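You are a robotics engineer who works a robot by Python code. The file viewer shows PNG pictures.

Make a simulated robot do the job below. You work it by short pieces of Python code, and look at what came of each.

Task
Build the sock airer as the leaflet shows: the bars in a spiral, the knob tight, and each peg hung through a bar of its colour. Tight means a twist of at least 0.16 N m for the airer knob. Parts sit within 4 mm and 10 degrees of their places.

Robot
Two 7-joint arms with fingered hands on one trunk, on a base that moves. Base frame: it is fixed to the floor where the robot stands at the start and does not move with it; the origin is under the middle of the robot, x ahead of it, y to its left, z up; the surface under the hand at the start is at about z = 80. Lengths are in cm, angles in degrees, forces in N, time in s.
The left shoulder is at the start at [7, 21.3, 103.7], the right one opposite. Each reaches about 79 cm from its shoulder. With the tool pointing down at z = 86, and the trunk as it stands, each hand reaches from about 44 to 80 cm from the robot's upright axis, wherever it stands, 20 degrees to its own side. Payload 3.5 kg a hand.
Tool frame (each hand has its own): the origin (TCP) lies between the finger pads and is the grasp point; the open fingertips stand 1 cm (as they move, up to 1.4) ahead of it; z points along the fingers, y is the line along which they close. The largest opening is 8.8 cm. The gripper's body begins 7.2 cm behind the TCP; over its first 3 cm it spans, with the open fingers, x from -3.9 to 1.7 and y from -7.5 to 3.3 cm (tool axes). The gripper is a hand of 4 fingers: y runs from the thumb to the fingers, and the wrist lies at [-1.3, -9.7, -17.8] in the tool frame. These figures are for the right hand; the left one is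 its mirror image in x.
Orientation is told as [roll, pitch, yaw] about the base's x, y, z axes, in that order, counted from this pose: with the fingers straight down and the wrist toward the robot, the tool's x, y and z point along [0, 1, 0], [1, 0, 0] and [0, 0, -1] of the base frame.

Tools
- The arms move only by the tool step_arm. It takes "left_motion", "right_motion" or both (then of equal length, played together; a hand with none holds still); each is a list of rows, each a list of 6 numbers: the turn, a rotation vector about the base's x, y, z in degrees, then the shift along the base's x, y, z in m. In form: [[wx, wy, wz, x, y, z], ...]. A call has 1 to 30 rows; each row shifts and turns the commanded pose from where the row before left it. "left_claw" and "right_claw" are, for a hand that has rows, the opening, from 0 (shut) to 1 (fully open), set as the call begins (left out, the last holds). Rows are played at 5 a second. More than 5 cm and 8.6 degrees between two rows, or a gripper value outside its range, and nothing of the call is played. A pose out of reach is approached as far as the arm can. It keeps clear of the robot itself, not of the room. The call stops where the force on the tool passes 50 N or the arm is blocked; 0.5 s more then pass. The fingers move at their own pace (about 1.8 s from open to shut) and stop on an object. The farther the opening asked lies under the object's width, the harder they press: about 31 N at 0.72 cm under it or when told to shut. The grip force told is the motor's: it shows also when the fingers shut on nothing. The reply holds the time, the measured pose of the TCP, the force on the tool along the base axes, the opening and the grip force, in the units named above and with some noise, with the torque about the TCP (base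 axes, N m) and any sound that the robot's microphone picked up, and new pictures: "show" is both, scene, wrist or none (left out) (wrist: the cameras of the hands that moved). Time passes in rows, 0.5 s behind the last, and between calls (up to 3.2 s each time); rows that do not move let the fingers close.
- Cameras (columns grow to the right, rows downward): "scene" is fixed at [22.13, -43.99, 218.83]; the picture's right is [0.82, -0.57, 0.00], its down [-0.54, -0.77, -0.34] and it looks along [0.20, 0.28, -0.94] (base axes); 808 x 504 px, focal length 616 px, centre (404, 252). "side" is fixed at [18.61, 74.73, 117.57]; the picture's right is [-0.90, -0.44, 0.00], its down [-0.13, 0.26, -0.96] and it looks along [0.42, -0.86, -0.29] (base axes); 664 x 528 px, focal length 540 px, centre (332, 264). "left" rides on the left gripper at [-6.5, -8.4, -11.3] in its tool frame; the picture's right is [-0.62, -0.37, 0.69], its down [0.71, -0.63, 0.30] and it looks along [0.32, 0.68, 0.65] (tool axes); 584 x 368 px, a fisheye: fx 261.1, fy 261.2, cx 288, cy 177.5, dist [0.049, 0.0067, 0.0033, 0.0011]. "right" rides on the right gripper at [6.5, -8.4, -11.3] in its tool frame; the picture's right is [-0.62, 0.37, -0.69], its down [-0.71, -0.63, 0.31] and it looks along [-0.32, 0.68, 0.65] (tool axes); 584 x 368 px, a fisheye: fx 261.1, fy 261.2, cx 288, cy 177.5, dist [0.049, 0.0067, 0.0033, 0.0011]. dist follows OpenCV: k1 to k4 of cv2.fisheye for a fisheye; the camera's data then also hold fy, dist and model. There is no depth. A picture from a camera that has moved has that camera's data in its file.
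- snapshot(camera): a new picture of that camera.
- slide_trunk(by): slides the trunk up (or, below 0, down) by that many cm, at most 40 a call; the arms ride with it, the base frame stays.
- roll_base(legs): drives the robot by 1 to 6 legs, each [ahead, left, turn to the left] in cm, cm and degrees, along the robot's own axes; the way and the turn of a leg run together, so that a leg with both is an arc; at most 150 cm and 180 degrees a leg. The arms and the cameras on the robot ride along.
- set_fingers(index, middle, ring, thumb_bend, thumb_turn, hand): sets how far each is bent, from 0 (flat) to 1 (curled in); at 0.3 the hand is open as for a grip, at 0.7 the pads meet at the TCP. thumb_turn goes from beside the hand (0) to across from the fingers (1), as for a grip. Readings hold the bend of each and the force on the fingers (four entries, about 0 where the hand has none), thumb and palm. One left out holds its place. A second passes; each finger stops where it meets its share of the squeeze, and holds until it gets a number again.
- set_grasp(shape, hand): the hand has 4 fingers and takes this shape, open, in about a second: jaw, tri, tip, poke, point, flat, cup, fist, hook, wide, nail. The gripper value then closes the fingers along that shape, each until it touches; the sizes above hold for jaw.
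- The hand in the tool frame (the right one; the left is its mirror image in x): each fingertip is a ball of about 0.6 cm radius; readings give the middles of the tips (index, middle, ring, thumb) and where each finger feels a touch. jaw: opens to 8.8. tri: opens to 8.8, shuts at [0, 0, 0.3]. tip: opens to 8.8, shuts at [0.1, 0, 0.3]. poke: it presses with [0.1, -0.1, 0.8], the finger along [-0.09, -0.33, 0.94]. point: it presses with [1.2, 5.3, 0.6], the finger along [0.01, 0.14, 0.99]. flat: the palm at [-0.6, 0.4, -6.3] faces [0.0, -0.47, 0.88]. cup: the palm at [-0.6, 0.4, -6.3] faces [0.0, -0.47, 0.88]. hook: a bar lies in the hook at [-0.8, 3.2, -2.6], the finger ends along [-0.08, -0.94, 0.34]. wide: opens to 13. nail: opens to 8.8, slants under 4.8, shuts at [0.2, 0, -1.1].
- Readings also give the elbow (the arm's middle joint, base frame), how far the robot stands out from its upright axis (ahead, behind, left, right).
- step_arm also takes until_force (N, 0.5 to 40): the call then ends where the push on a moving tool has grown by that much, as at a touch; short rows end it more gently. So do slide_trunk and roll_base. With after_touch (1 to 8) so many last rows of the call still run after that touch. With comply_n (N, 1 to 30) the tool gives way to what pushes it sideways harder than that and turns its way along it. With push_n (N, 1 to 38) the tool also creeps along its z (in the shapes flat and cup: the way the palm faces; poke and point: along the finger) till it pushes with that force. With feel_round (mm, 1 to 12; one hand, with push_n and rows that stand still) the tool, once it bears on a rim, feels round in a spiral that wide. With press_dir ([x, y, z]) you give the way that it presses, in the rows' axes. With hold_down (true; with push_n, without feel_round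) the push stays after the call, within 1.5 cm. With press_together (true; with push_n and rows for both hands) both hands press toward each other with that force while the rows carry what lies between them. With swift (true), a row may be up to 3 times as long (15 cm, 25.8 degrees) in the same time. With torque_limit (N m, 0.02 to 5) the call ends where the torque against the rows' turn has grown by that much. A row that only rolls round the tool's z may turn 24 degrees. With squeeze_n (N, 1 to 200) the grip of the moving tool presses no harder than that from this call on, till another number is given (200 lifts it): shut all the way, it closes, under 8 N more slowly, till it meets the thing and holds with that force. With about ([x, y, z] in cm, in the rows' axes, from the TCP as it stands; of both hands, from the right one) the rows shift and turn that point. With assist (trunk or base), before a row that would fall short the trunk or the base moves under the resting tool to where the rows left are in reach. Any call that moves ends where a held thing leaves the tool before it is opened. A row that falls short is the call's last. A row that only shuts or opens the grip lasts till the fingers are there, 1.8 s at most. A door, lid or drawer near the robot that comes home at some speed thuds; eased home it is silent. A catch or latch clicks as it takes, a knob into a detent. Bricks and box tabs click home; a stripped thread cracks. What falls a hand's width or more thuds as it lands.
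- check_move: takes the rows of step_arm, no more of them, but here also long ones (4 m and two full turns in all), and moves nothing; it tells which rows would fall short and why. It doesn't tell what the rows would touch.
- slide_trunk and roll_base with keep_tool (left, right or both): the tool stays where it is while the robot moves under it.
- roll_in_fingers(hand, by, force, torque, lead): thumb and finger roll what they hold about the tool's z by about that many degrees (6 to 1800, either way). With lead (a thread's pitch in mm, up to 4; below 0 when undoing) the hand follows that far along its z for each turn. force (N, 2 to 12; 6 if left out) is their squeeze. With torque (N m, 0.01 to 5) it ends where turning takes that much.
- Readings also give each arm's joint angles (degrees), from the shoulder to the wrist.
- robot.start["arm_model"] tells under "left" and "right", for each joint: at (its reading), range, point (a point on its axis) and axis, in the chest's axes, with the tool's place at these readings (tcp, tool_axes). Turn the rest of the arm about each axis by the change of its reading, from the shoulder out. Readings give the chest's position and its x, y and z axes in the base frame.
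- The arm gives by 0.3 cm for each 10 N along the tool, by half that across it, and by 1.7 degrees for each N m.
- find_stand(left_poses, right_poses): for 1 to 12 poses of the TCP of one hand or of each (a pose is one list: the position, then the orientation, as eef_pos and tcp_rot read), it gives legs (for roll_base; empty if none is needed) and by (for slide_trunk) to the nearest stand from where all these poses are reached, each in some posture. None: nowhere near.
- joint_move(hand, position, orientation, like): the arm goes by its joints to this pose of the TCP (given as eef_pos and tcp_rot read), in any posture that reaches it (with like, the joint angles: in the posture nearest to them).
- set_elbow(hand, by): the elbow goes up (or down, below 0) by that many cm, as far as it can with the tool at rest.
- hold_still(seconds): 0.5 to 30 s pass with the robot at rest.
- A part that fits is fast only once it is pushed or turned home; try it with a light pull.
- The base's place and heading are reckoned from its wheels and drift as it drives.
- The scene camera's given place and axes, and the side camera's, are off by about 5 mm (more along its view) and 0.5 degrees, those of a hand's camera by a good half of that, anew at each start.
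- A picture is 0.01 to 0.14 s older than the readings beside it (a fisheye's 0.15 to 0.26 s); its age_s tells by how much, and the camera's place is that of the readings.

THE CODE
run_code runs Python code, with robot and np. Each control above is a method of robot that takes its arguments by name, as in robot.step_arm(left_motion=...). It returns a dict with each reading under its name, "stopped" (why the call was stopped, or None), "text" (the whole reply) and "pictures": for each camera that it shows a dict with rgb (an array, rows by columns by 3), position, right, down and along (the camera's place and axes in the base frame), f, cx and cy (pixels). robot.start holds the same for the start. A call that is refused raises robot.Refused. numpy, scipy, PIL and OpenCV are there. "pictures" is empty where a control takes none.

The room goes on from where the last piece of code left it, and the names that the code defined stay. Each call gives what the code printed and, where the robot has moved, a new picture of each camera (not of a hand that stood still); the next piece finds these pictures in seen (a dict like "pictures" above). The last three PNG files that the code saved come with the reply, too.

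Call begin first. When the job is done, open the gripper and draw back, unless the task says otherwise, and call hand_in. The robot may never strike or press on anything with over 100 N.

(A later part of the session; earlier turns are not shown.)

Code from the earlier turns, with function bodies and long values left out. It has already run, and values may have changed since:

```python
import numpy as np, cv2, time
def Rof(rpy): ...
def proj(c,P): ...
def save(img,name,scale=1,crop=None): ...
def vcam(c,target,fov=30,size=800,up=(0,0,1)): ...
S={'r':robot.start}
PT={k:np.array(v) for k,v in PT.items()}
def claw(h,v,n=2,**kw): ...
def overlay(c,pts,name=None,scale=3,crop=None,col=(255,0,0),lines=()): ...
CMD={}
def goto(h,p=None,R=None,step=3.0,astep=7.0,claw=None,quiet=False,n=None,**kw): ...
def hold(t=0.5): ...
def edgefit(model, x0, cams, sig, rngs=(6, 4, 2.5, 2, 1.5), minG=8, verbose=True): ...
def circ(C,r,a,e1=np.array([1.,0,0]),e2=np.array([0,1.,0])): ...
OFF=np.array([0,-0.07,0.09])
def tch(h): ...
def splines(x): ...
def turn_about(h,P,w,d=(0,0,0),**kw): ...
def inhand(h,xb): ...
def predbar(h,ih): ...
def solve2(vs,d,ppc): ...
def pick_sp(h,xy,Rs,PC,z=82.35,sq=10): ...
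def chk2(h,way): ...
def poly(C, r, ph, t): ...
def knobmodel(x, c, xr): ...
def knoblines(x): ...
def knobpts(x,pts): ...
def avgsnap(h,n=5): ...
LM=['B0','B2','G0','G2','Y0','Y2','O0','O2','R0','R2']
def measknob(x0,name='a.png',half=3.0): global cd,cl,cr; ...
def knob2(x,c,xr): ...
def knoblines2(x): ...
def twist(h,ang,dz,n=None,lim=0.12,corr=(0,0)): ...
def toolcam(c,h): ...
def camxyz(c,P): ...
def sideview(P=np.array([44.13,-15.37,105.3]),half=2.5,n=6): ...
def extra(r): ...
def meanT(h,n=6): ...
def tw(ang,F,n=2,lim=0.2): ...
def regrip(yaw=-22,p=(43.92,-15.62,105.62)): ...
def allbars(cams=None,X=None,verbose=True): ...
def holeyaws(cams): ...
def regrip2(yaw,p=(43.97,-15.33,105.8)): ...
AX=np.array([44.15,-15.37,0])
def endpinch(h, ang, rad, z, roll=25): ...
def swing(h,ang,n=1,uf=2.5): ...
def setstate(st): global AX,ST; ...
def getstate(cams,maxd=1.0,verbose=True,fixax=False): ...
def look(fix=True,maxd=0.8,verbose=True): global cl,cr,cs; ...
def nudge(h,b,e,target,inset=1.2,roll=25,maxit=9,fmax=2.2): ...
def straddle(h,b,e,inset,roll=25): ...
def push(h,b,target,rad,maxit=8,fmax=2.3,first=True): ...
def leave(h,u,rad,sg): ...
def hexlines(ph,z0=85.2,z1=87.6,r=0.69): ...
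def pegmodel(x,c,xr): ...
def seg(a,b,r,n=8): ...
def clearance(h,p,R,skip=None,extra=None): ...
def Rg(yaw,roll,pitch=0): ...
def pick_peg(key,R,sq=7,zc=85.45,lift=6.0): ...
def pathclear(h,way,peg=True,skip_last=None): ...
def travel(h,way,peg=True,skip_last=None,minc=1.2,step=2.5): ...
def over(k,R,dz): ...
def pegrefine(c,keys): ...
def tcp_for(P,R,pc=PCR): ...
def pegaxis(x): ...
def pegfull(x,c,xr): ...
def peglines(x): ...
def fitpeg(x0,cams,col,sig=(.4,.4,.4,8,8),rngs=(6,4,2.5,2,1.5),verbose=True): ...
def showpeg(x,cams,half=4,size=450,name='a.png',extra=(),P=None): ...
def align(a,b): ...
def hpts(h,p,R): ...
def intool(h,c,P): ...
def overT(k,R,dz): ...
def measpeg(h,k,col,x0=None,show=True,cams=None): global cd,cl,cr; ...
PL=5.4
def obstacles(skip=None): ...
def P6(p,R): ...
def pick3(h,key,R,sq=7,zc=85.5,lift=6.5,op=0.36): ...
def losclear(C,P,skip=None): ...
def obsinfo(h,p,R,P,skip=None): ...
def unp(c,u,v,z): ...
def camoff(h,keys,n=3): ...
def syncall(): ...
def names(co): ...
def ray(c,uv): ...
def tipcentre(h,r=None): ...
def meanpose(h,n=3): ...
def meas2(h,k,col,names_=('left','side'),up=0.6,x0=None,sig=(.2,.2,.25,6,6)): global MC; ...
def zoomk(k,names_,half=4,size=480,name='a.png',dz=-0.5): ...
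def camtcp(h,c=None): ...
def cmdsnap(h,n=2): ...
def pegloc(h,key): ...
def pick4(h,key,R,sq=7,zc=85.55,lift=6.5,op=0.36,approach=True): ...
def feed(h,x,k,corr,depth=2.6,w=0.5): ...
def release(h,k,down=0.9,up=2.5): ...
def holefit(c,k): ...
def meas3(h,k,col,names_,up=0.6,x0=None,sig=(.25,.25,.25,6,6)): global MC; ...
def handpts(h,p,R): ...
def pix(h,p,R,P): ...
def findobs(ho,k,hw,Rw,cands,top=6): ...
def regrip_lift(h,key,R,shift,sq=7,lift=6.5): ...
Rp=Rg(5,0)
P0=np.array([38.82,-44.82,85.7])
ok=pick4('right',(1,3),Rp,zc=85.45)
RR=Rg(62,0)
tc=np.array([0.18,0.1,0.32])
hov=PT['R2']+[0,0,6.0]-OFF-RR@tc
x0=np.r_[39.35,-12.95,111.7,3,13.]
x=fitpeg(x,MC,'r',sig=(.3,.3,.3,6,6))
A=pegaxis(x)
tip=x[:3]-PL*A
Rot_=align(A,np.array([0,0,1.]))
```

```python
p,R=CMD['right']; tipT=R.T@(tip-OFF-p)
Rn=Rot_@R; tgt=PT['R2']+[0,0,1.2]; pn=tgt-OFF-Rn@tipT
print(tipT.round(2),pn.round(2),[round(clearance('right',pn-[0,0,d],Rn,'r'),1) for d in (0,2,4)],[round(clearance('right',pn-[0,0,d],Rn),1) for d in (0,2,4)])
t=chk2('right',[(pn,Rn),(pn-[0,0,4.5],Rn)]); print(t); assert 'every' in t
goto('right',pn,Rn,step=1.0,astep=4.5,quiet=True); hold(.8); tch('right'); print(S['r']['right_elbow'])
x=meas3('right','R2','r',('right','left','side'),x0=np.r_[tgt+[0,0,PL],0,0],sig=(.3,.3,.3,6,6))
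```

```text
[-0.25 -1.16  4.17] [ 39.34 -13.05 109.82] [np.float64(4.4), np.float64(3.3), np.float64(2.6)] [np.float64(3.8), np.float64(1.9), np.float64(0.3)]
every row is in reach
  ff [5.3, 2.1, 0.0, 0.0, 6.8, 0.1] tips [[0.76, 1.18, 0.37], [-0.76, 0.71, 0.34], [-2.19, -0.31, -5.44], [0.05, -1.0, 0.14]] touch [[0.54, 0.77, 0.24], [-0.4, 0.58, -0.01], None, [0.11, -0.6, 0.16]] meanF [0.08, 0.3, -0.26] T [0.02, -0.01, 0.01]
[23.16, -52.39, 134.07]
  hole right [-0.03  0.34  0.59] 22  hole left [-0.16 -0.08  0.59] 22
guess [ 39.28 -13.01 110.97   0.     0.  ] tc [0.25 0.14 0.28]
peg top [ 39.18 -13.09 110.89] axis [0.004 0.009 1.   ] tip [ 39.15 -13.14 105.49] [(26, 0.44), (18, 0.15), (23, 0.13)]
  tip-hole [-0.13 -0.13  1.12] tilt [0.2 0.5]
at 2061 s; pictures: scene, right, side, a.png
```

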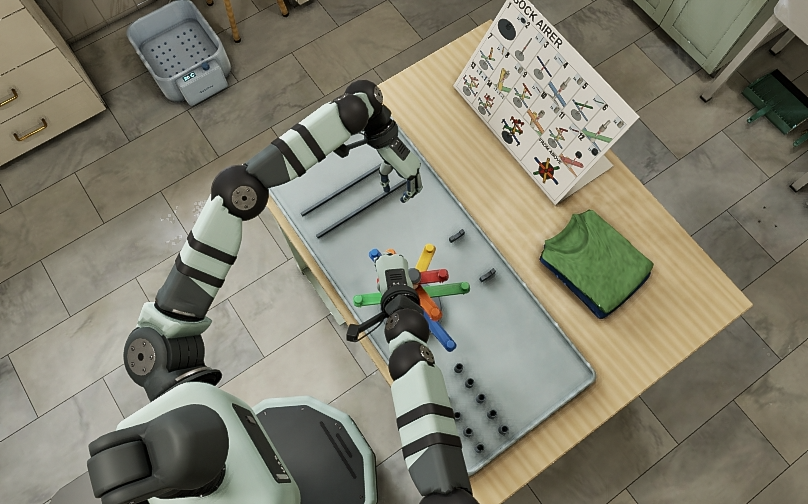

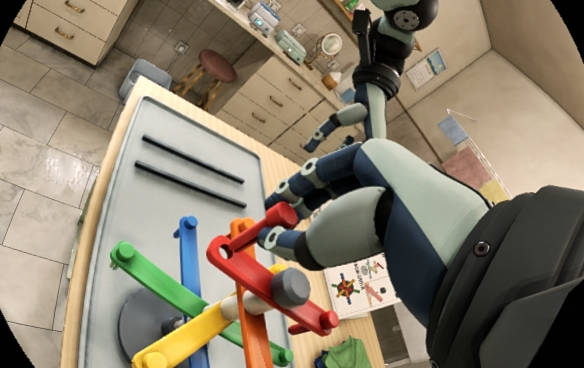

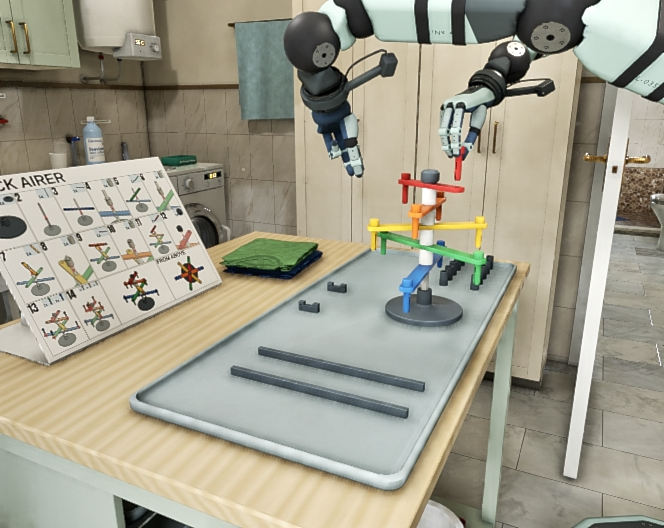

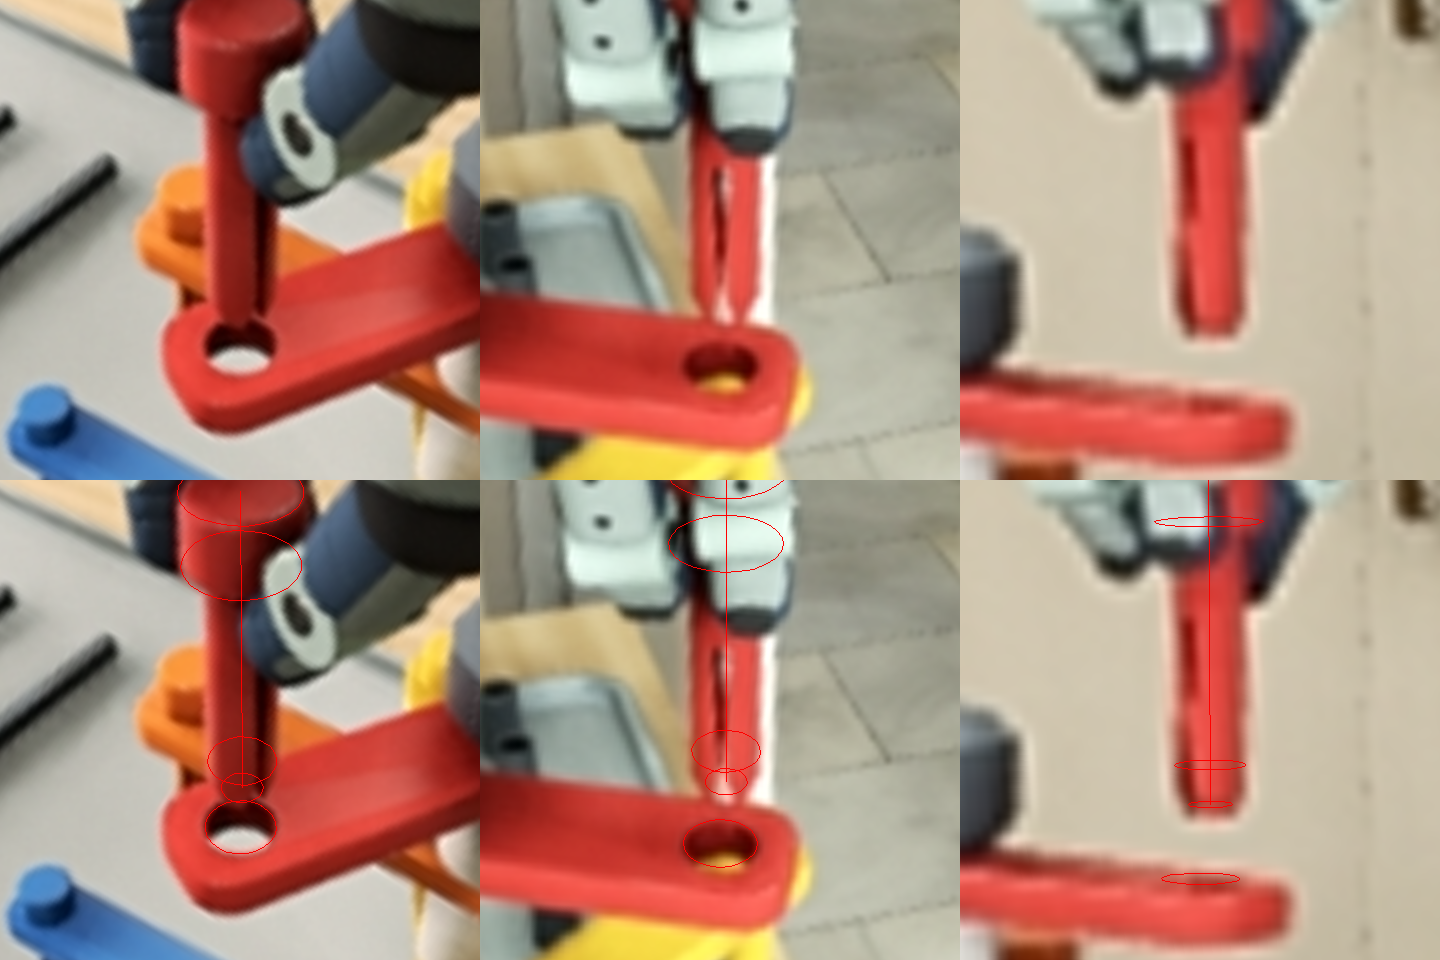

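```python
x0=feed('right',x,'R2',[0.09,0.08],depth=2.1)
hold(.5); zoomk('R2',['right','left','side'],dz=0.5)
```

```text
right pos [39.49, -13.0, 106.47] rot [4.9, -16.2, 61.2] F [-0.7, 0.6, -0.8] T [-0.03, -0.01, 0.02] gap 0.74 gf 6.7 stop: None
  ff [5.5, 1.6, 0.0, 0.1, 7.1, 0.0] tips [[0.76, 1.18, 0.37], [-0.76, 0.71, 0.34], [-2.19, -0.31, -5.44], [0.05, -1.0, 0.14]] touch [[0.58, 0.77, 0.22], [-0.35, 0.55, 0.04], None, [0.14, -0.63, 0.15]] meanF None T [-0.03, -0.01, 0.02]
at 2065 s; pictures: scene, right, side, a.png
```

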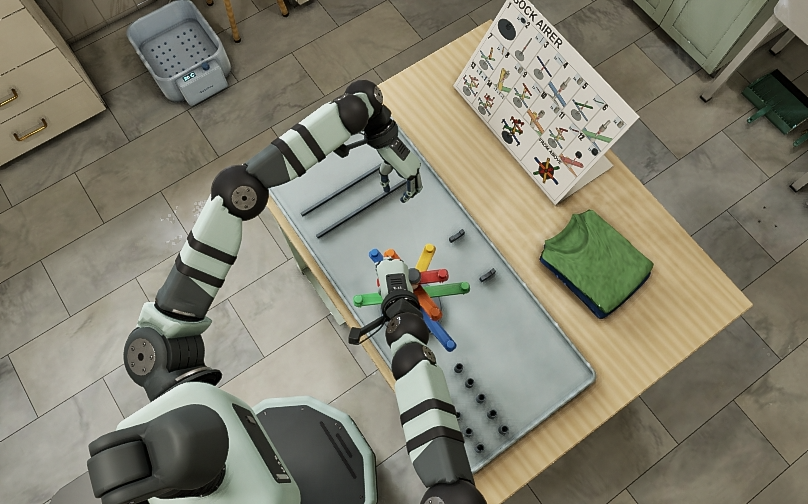

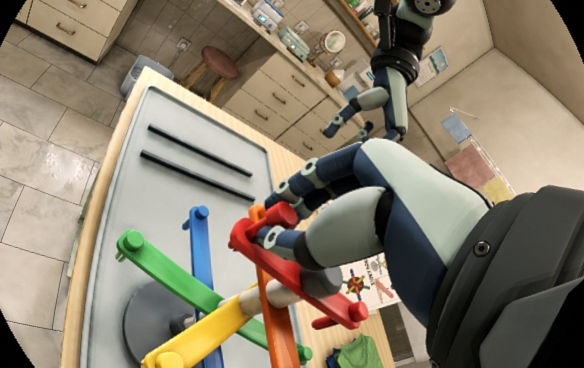

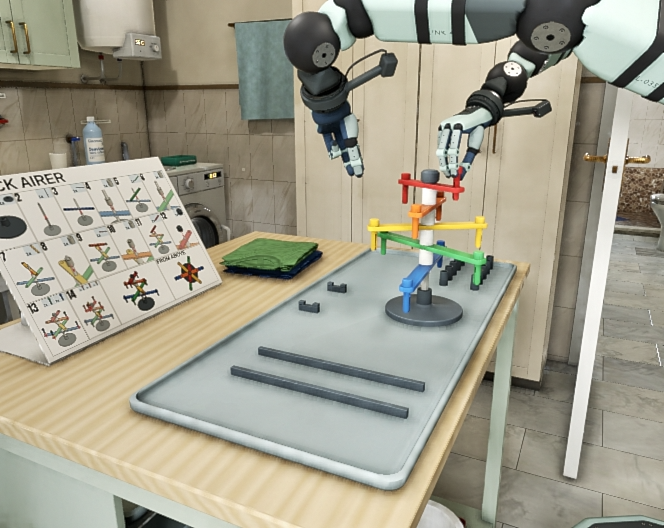

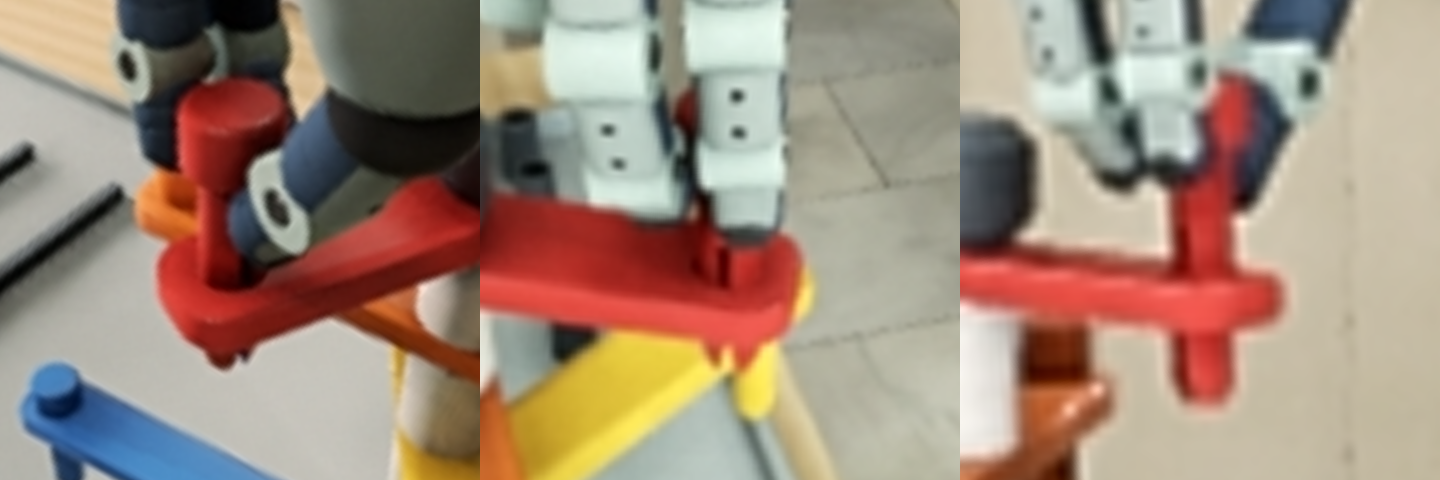

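```python
release('right','R2',down=0.6)
travel('right',[(np.array([37.5,-15,114.]),Rn)],peg=False,skip_last='r'); hold(1)
zoomk('R2',['right','left','side'])
```

```text
ff [0.0, 0.1, 0.0, 0.0, 0.0, 0.0] tips [[0.81, 1.92, 0.23], [-0.69, 1.93, 0.31], [-2.15, -0.6, -4.63], [0.09, -2.0, 0.17]] touch None meanF [-0.03, 0.06, 0.0] T [-0.02, 0.0, 0.0]
clear [1.5] every row is in reach
at 2072 s; pictures: scene, right, side, a.png
```

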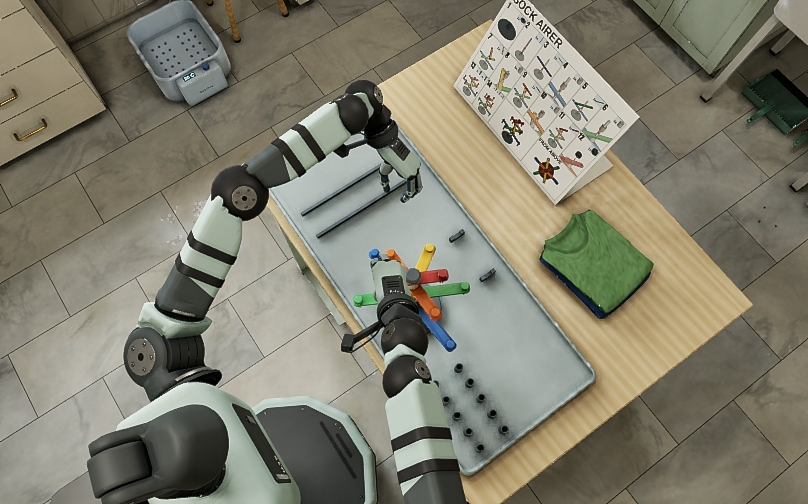

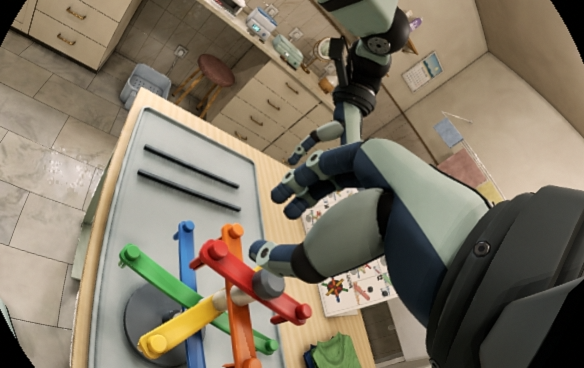

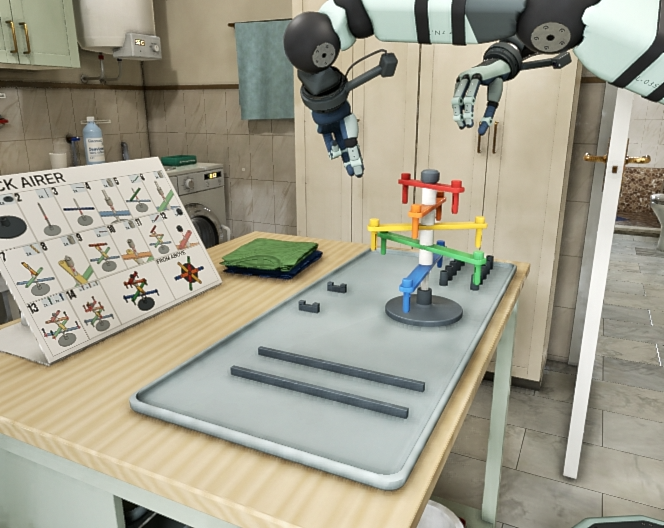

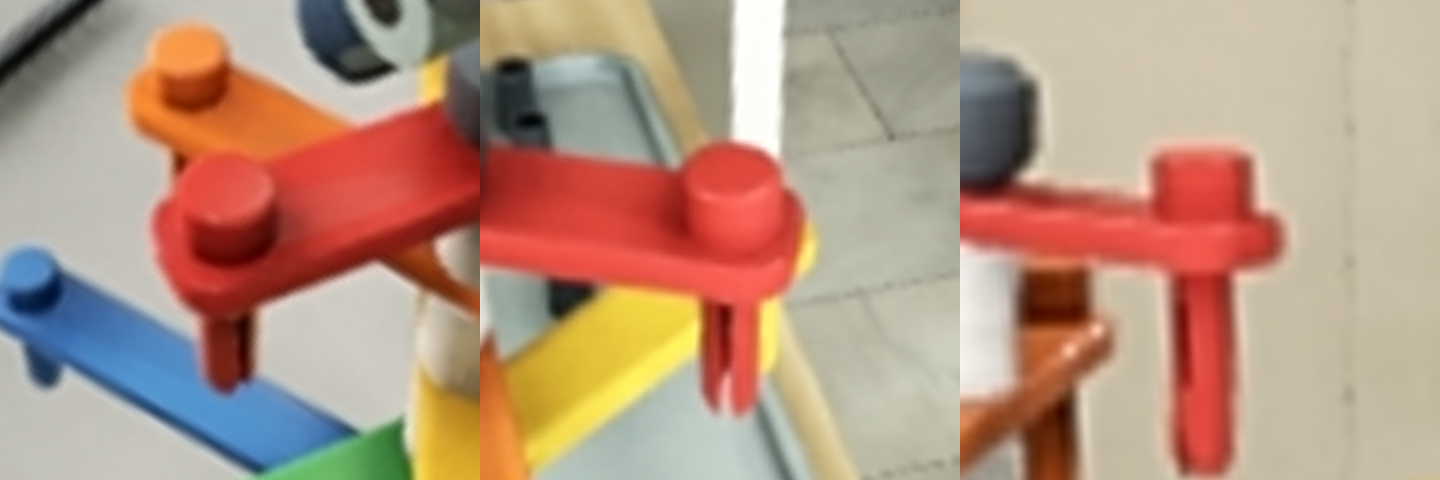

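```python
travel('right',[(np.array([44,-24,118.]),Rg(45,0)),(np.array([52,-26,112.]),Rg(35,-10))],peg=False,step=3)
travel('left',[(np.array([52,-4,113.]),Rof([-15,0,-55]))],peg=False,step=3); hold(1.5)
cL=cmdsnap('left',3); cR=cmdsnap('right',3); cS=avgsnap('scene',4); cD=avgsnap('side',4)
for nm,c in (('L',cL),('R',cR),('S',cS)):
    out={}
    for k in LM:
        z=PT[k][2]+1.13; uv=proj(c,np.r_[PT[k][:2],z]); H,W=c['rgb'].shape[:2]
        if not(10<uv[0]<W-10 and 10<uv[1]<H-10): continue
        if losclear(np.array(c['position']),np.r_[PT[k][:2],z+0.5],k[0].lower())<0.7: continue
        def model(x,cc,xr):
            v=np.array(cc['position'])-PT[k]; az=np.arctan2(v[1],v[0]); a=az+np.pi+np.linspace(-1.7,1.7,14); C=np.r_[PT[k][:2]+x[:2],z]
            return circ(C,0.81,a),circ(C,0.81,a+.05)
        x_,T=edgefit(model,np.zeros(2),[c],[.3,.3],(3,2,1.5),verbose=False,minG=4); out[k]=x_.round(2).tolist()
    print(nm,out)
P=np.r_[AX[:2],97]
vv=[]
for c in (cL,cR,cS,cD):
    v=vcam(c,P,np.degrees(2*np.arctan(17/np.linalg.norm(c['position']-P))),700)
    vv.append(overlay(v,[],None,1,lines=[circ(PT[k]+[0,0,1.13],0.81,np.linspace(0,6.3,25)) for k in LM]))
save(np.vstack([np.hstack(vv[:2]),np.hstack(vv[2:])]),'a.png')
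```

```text
clear [7.5, 7.9] every row is in reach
clear [9.5] every row is in reach
L {'B0': [-0.27, 0.13], 'G0': [-0.2, 0.0], 'G2': [-0.36, -0.01], 'Y0': [-0.17, -0.03], 'Y2': [-0.23, 0.17], 'O0': [-0.11, 0.1], 'O2': [-0.3, 0.09], 'R0': [-0.25, 0.11], 'R2': [-0.2, 0.15]}
R {'B2': [0.23, 0.14], 'G0': [0.04, 0.4], 'Y0': [0.03, 0.17], 'O0': [0.11, 0.24], 'O2': [0.05, -0.04], 'R0': [-0.09, 0.23], 'R2': [-0.0, 0.17]}
S {'B0': [0.04, -0.07], 'B2': [-0.02, 0.37], 'G0': [0.63, 0.66], 'G2': [-0.18, 0.19], 'Y0': [-0.07, -0.05], 'Y2': [-0.21, 0.36], 'O0': [0.2, -0.14], 'O2': [0.09, -0.02], 'R0': [0.13, -0.2], 'R2': [-0.08, 0.08]}
at 2079 s; pictures: scene, right, left, side, a.png
```

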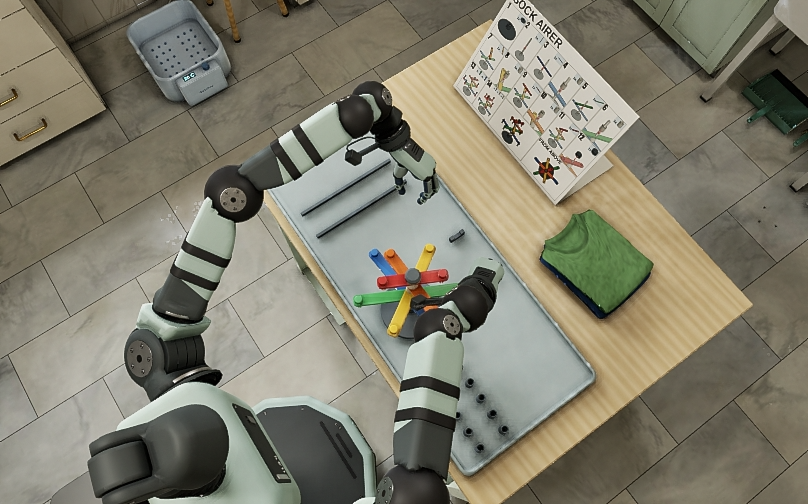

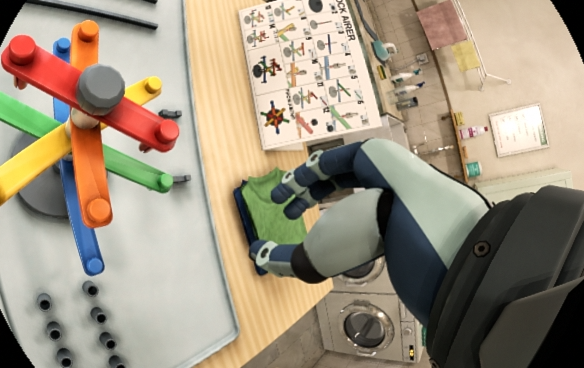

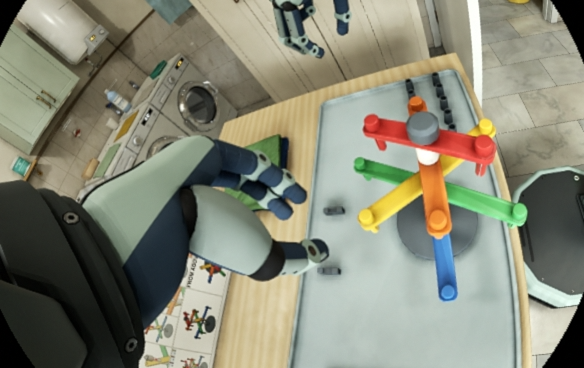

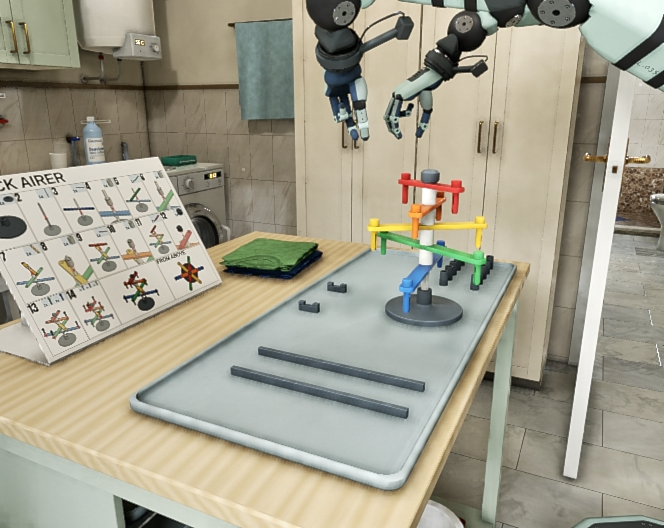

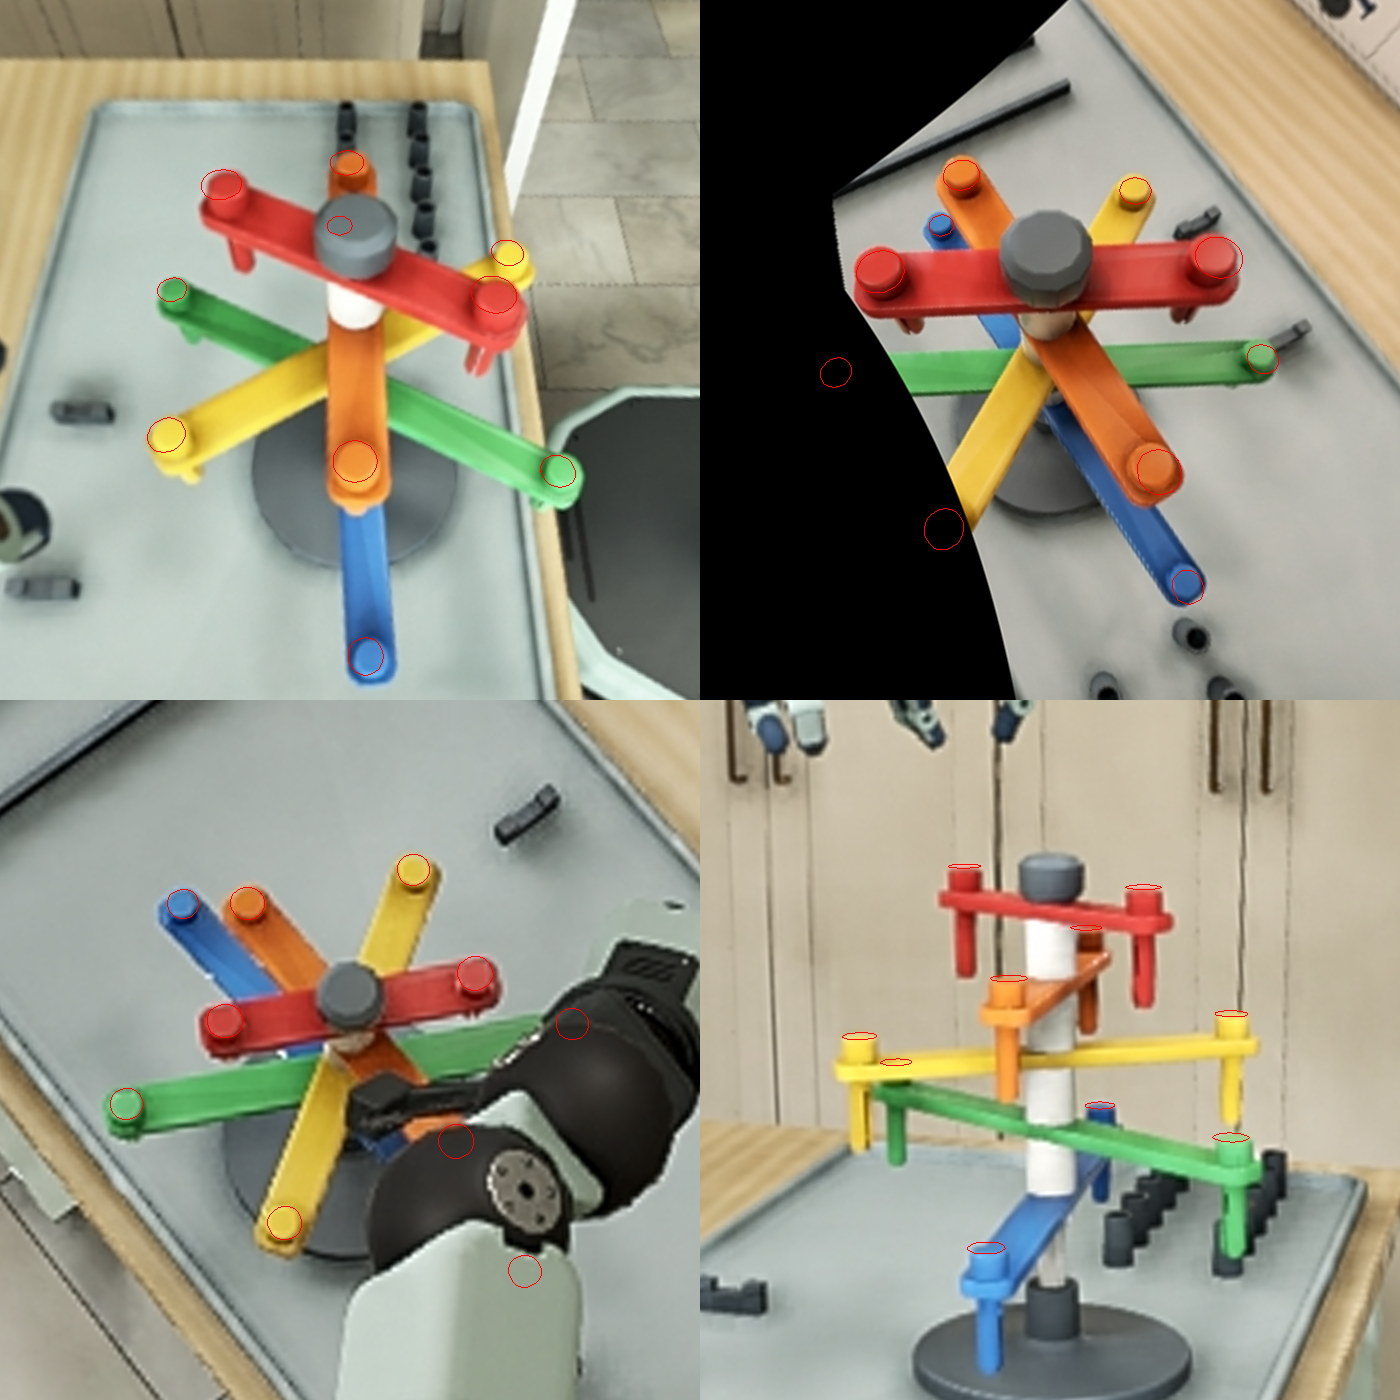

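```python
def zoomuv(c,uv,fov,size=600):
    d=ray(c,uv); return vcam(c,np.array(c['position'])+40*d,fov,size)['rgb']
save(np.hstack([zoomuv(cR,(275,118),13),zoomuv(cR,(265,70),13),zoomuv(cD,(165,280),13)]),'a.png')
top=vcam(cL,np.r_[AX[:2],97],60,600)['rgb']
```

```text
at 2079 s; pictures: a.png
```

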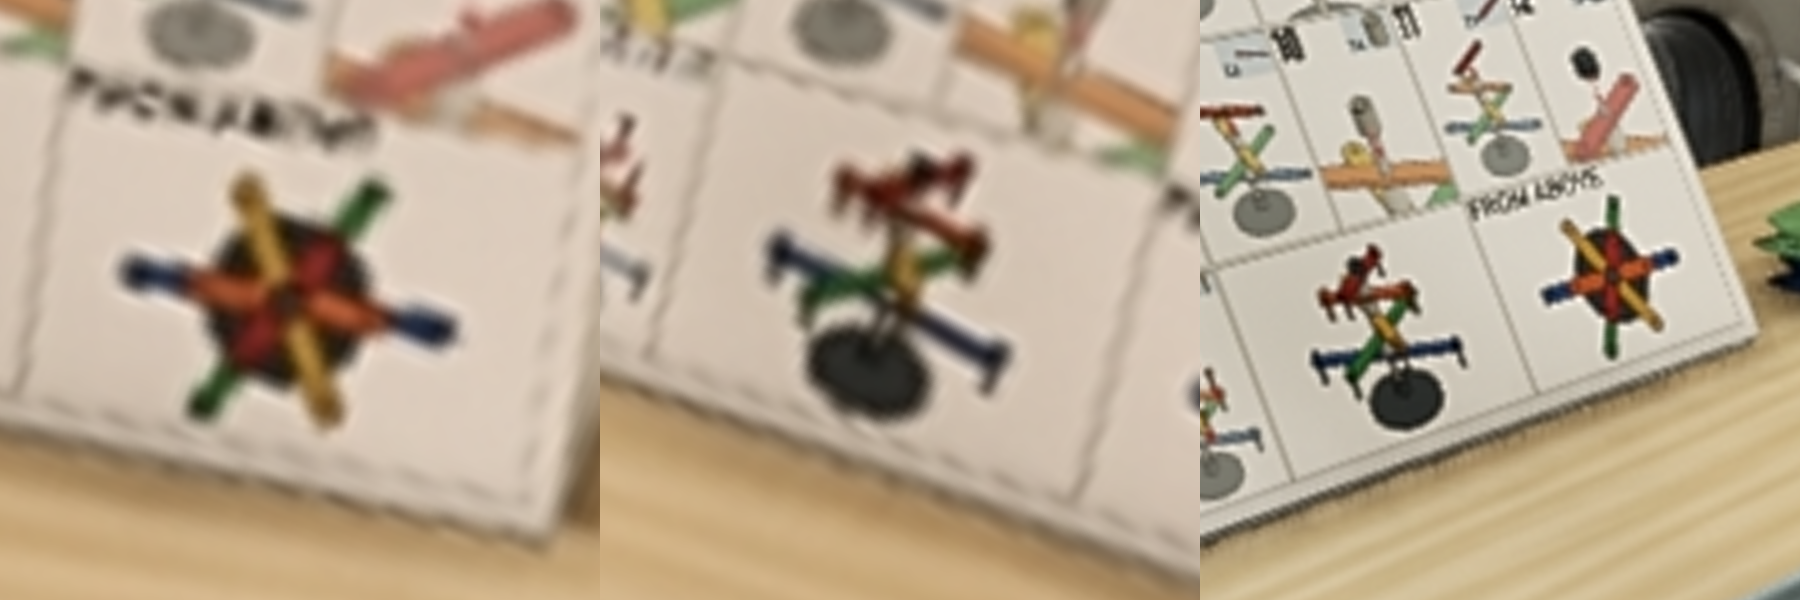

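```python
travel('right',[(np.array([50,-36,116.]),Rg(25,0)),(np.array([42,-52,110.]),Rg(10,0))],peg=False,step=3.5)
travel('left',[(np.array([46,10,114.]),Rg(-20,0))],peg=False,step=3.5)
claw('right',1.0,3); claw('left',1.0,3)
r=hold(3); extra(r); print(r['left_eef_pos'],r['right_eef_pos'],r['left_finger_gap'],r['right_finger_gap'],r['right_elbow'])
cS=avgsnap('scene',4); cD=avgsnap('side',4); P=np.r_[AX[:2],95]
vv=[vcam(c,P,np.degrees(2*np.arctan(18/np.linalg.norm(c['position']-P))),700)['rgb'] for c in (cS,cD)]
save(np.hstack(vv),'a.png')
s0=robot.start['pictures']['scene']['rgb'] if 'scene' in robot.start.get('pictures',{}) else None
if s0 is not None: save(np.hstack([np.array(s0),cS['rgb']]),'b.png')
```

```text
clear [7.8, 17.7] every row is in reach
clear [11.8] every row is in reach
[]
[46.2, 9.92, 114.12] [42.01, -52.16, 110.0] 8.69 8.69 [9.82, -69.34, 134.76]
at 2094 s; pictures: scene, right, left, side, a.png, b.png
```

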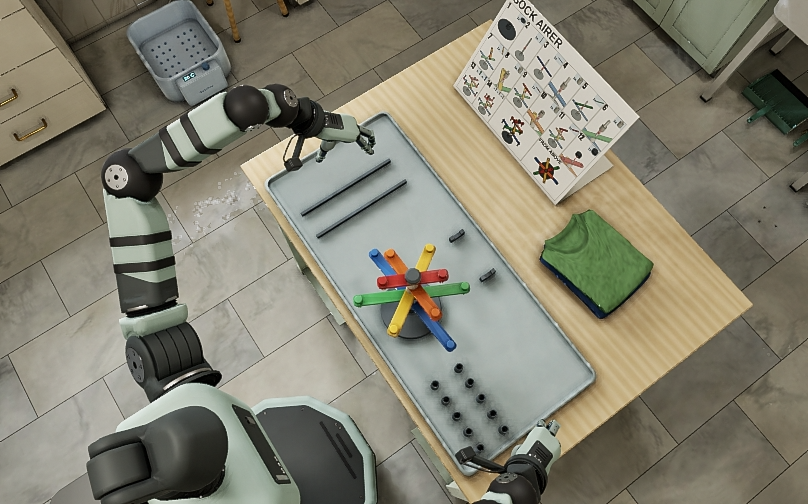

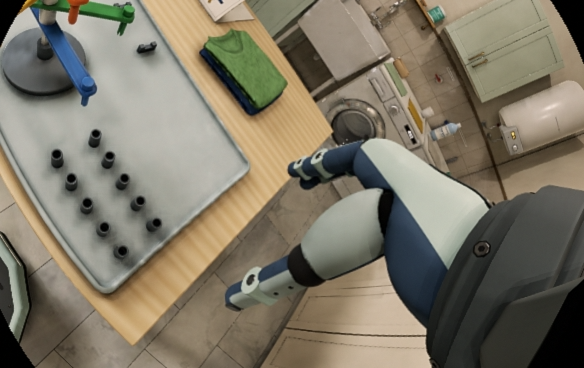

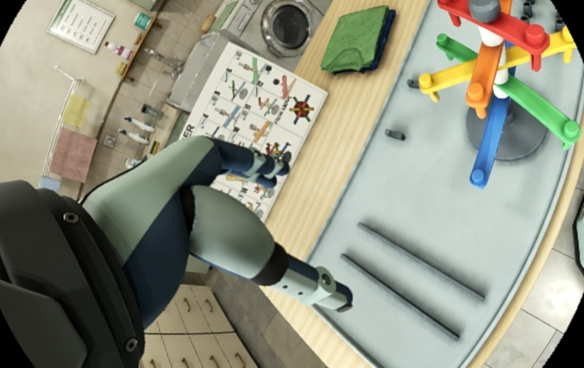

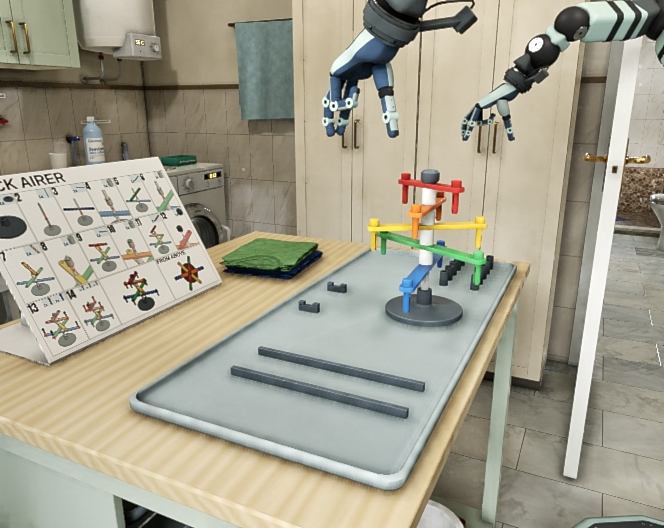

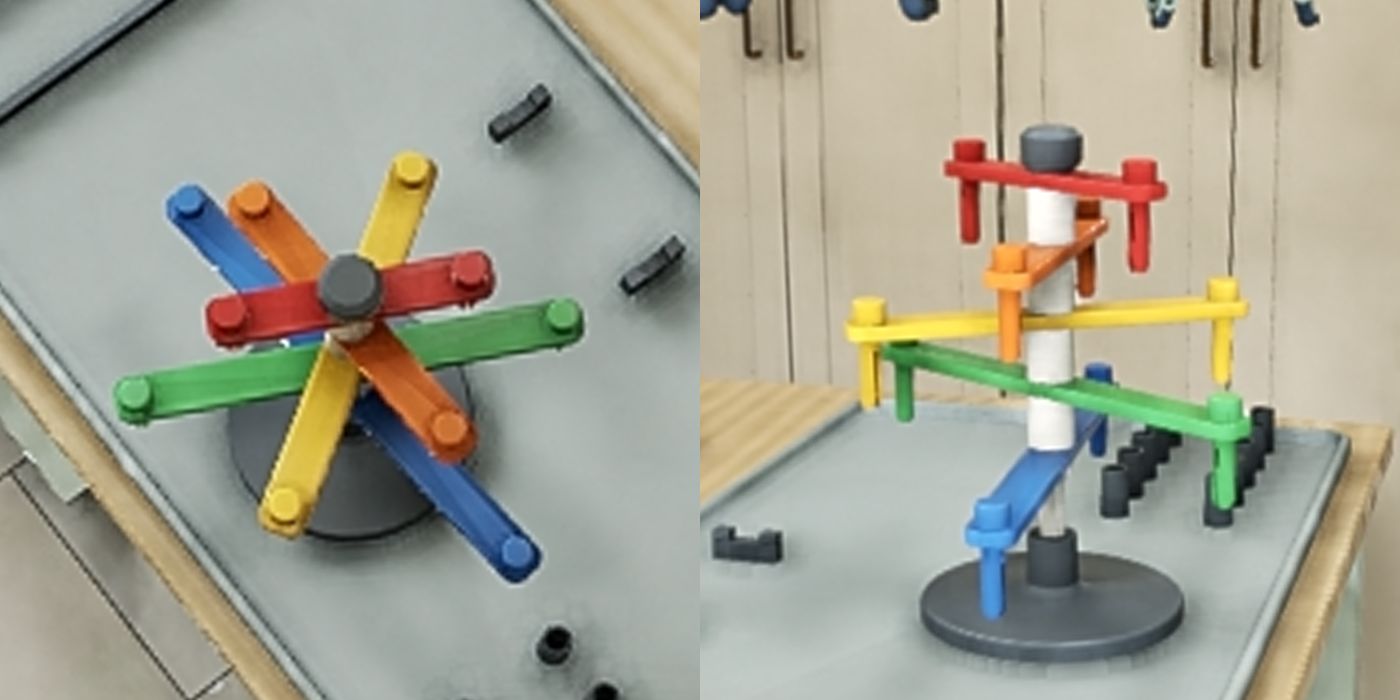

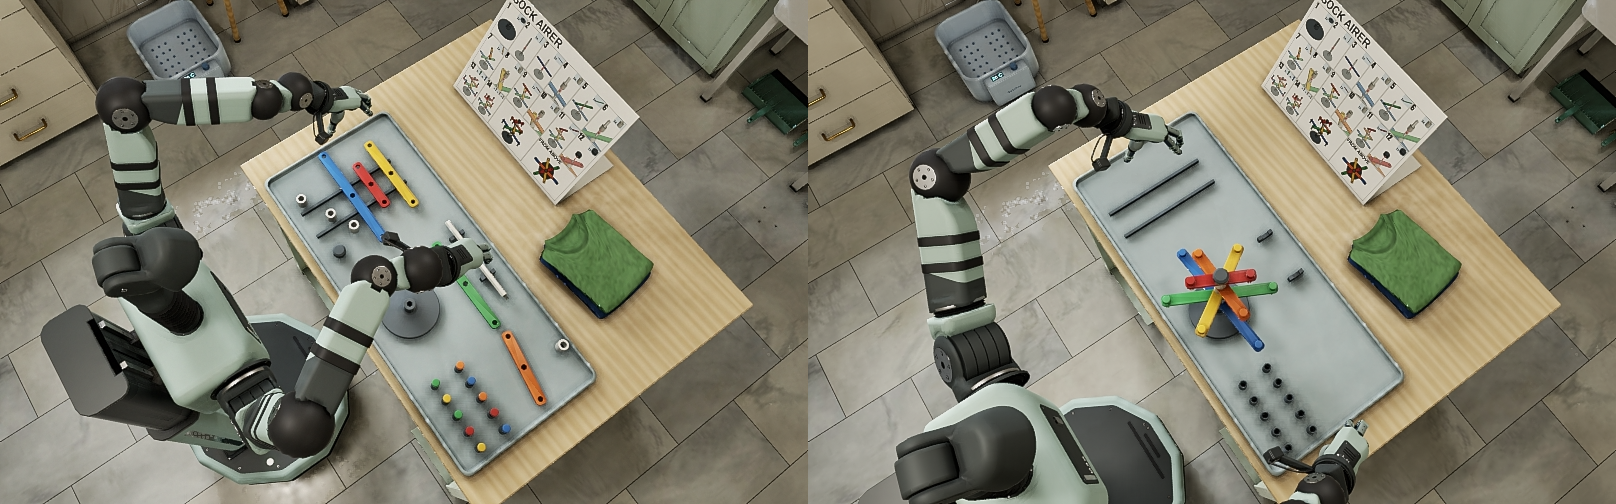

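Request:
hand_in()

```text
Handed in.
```

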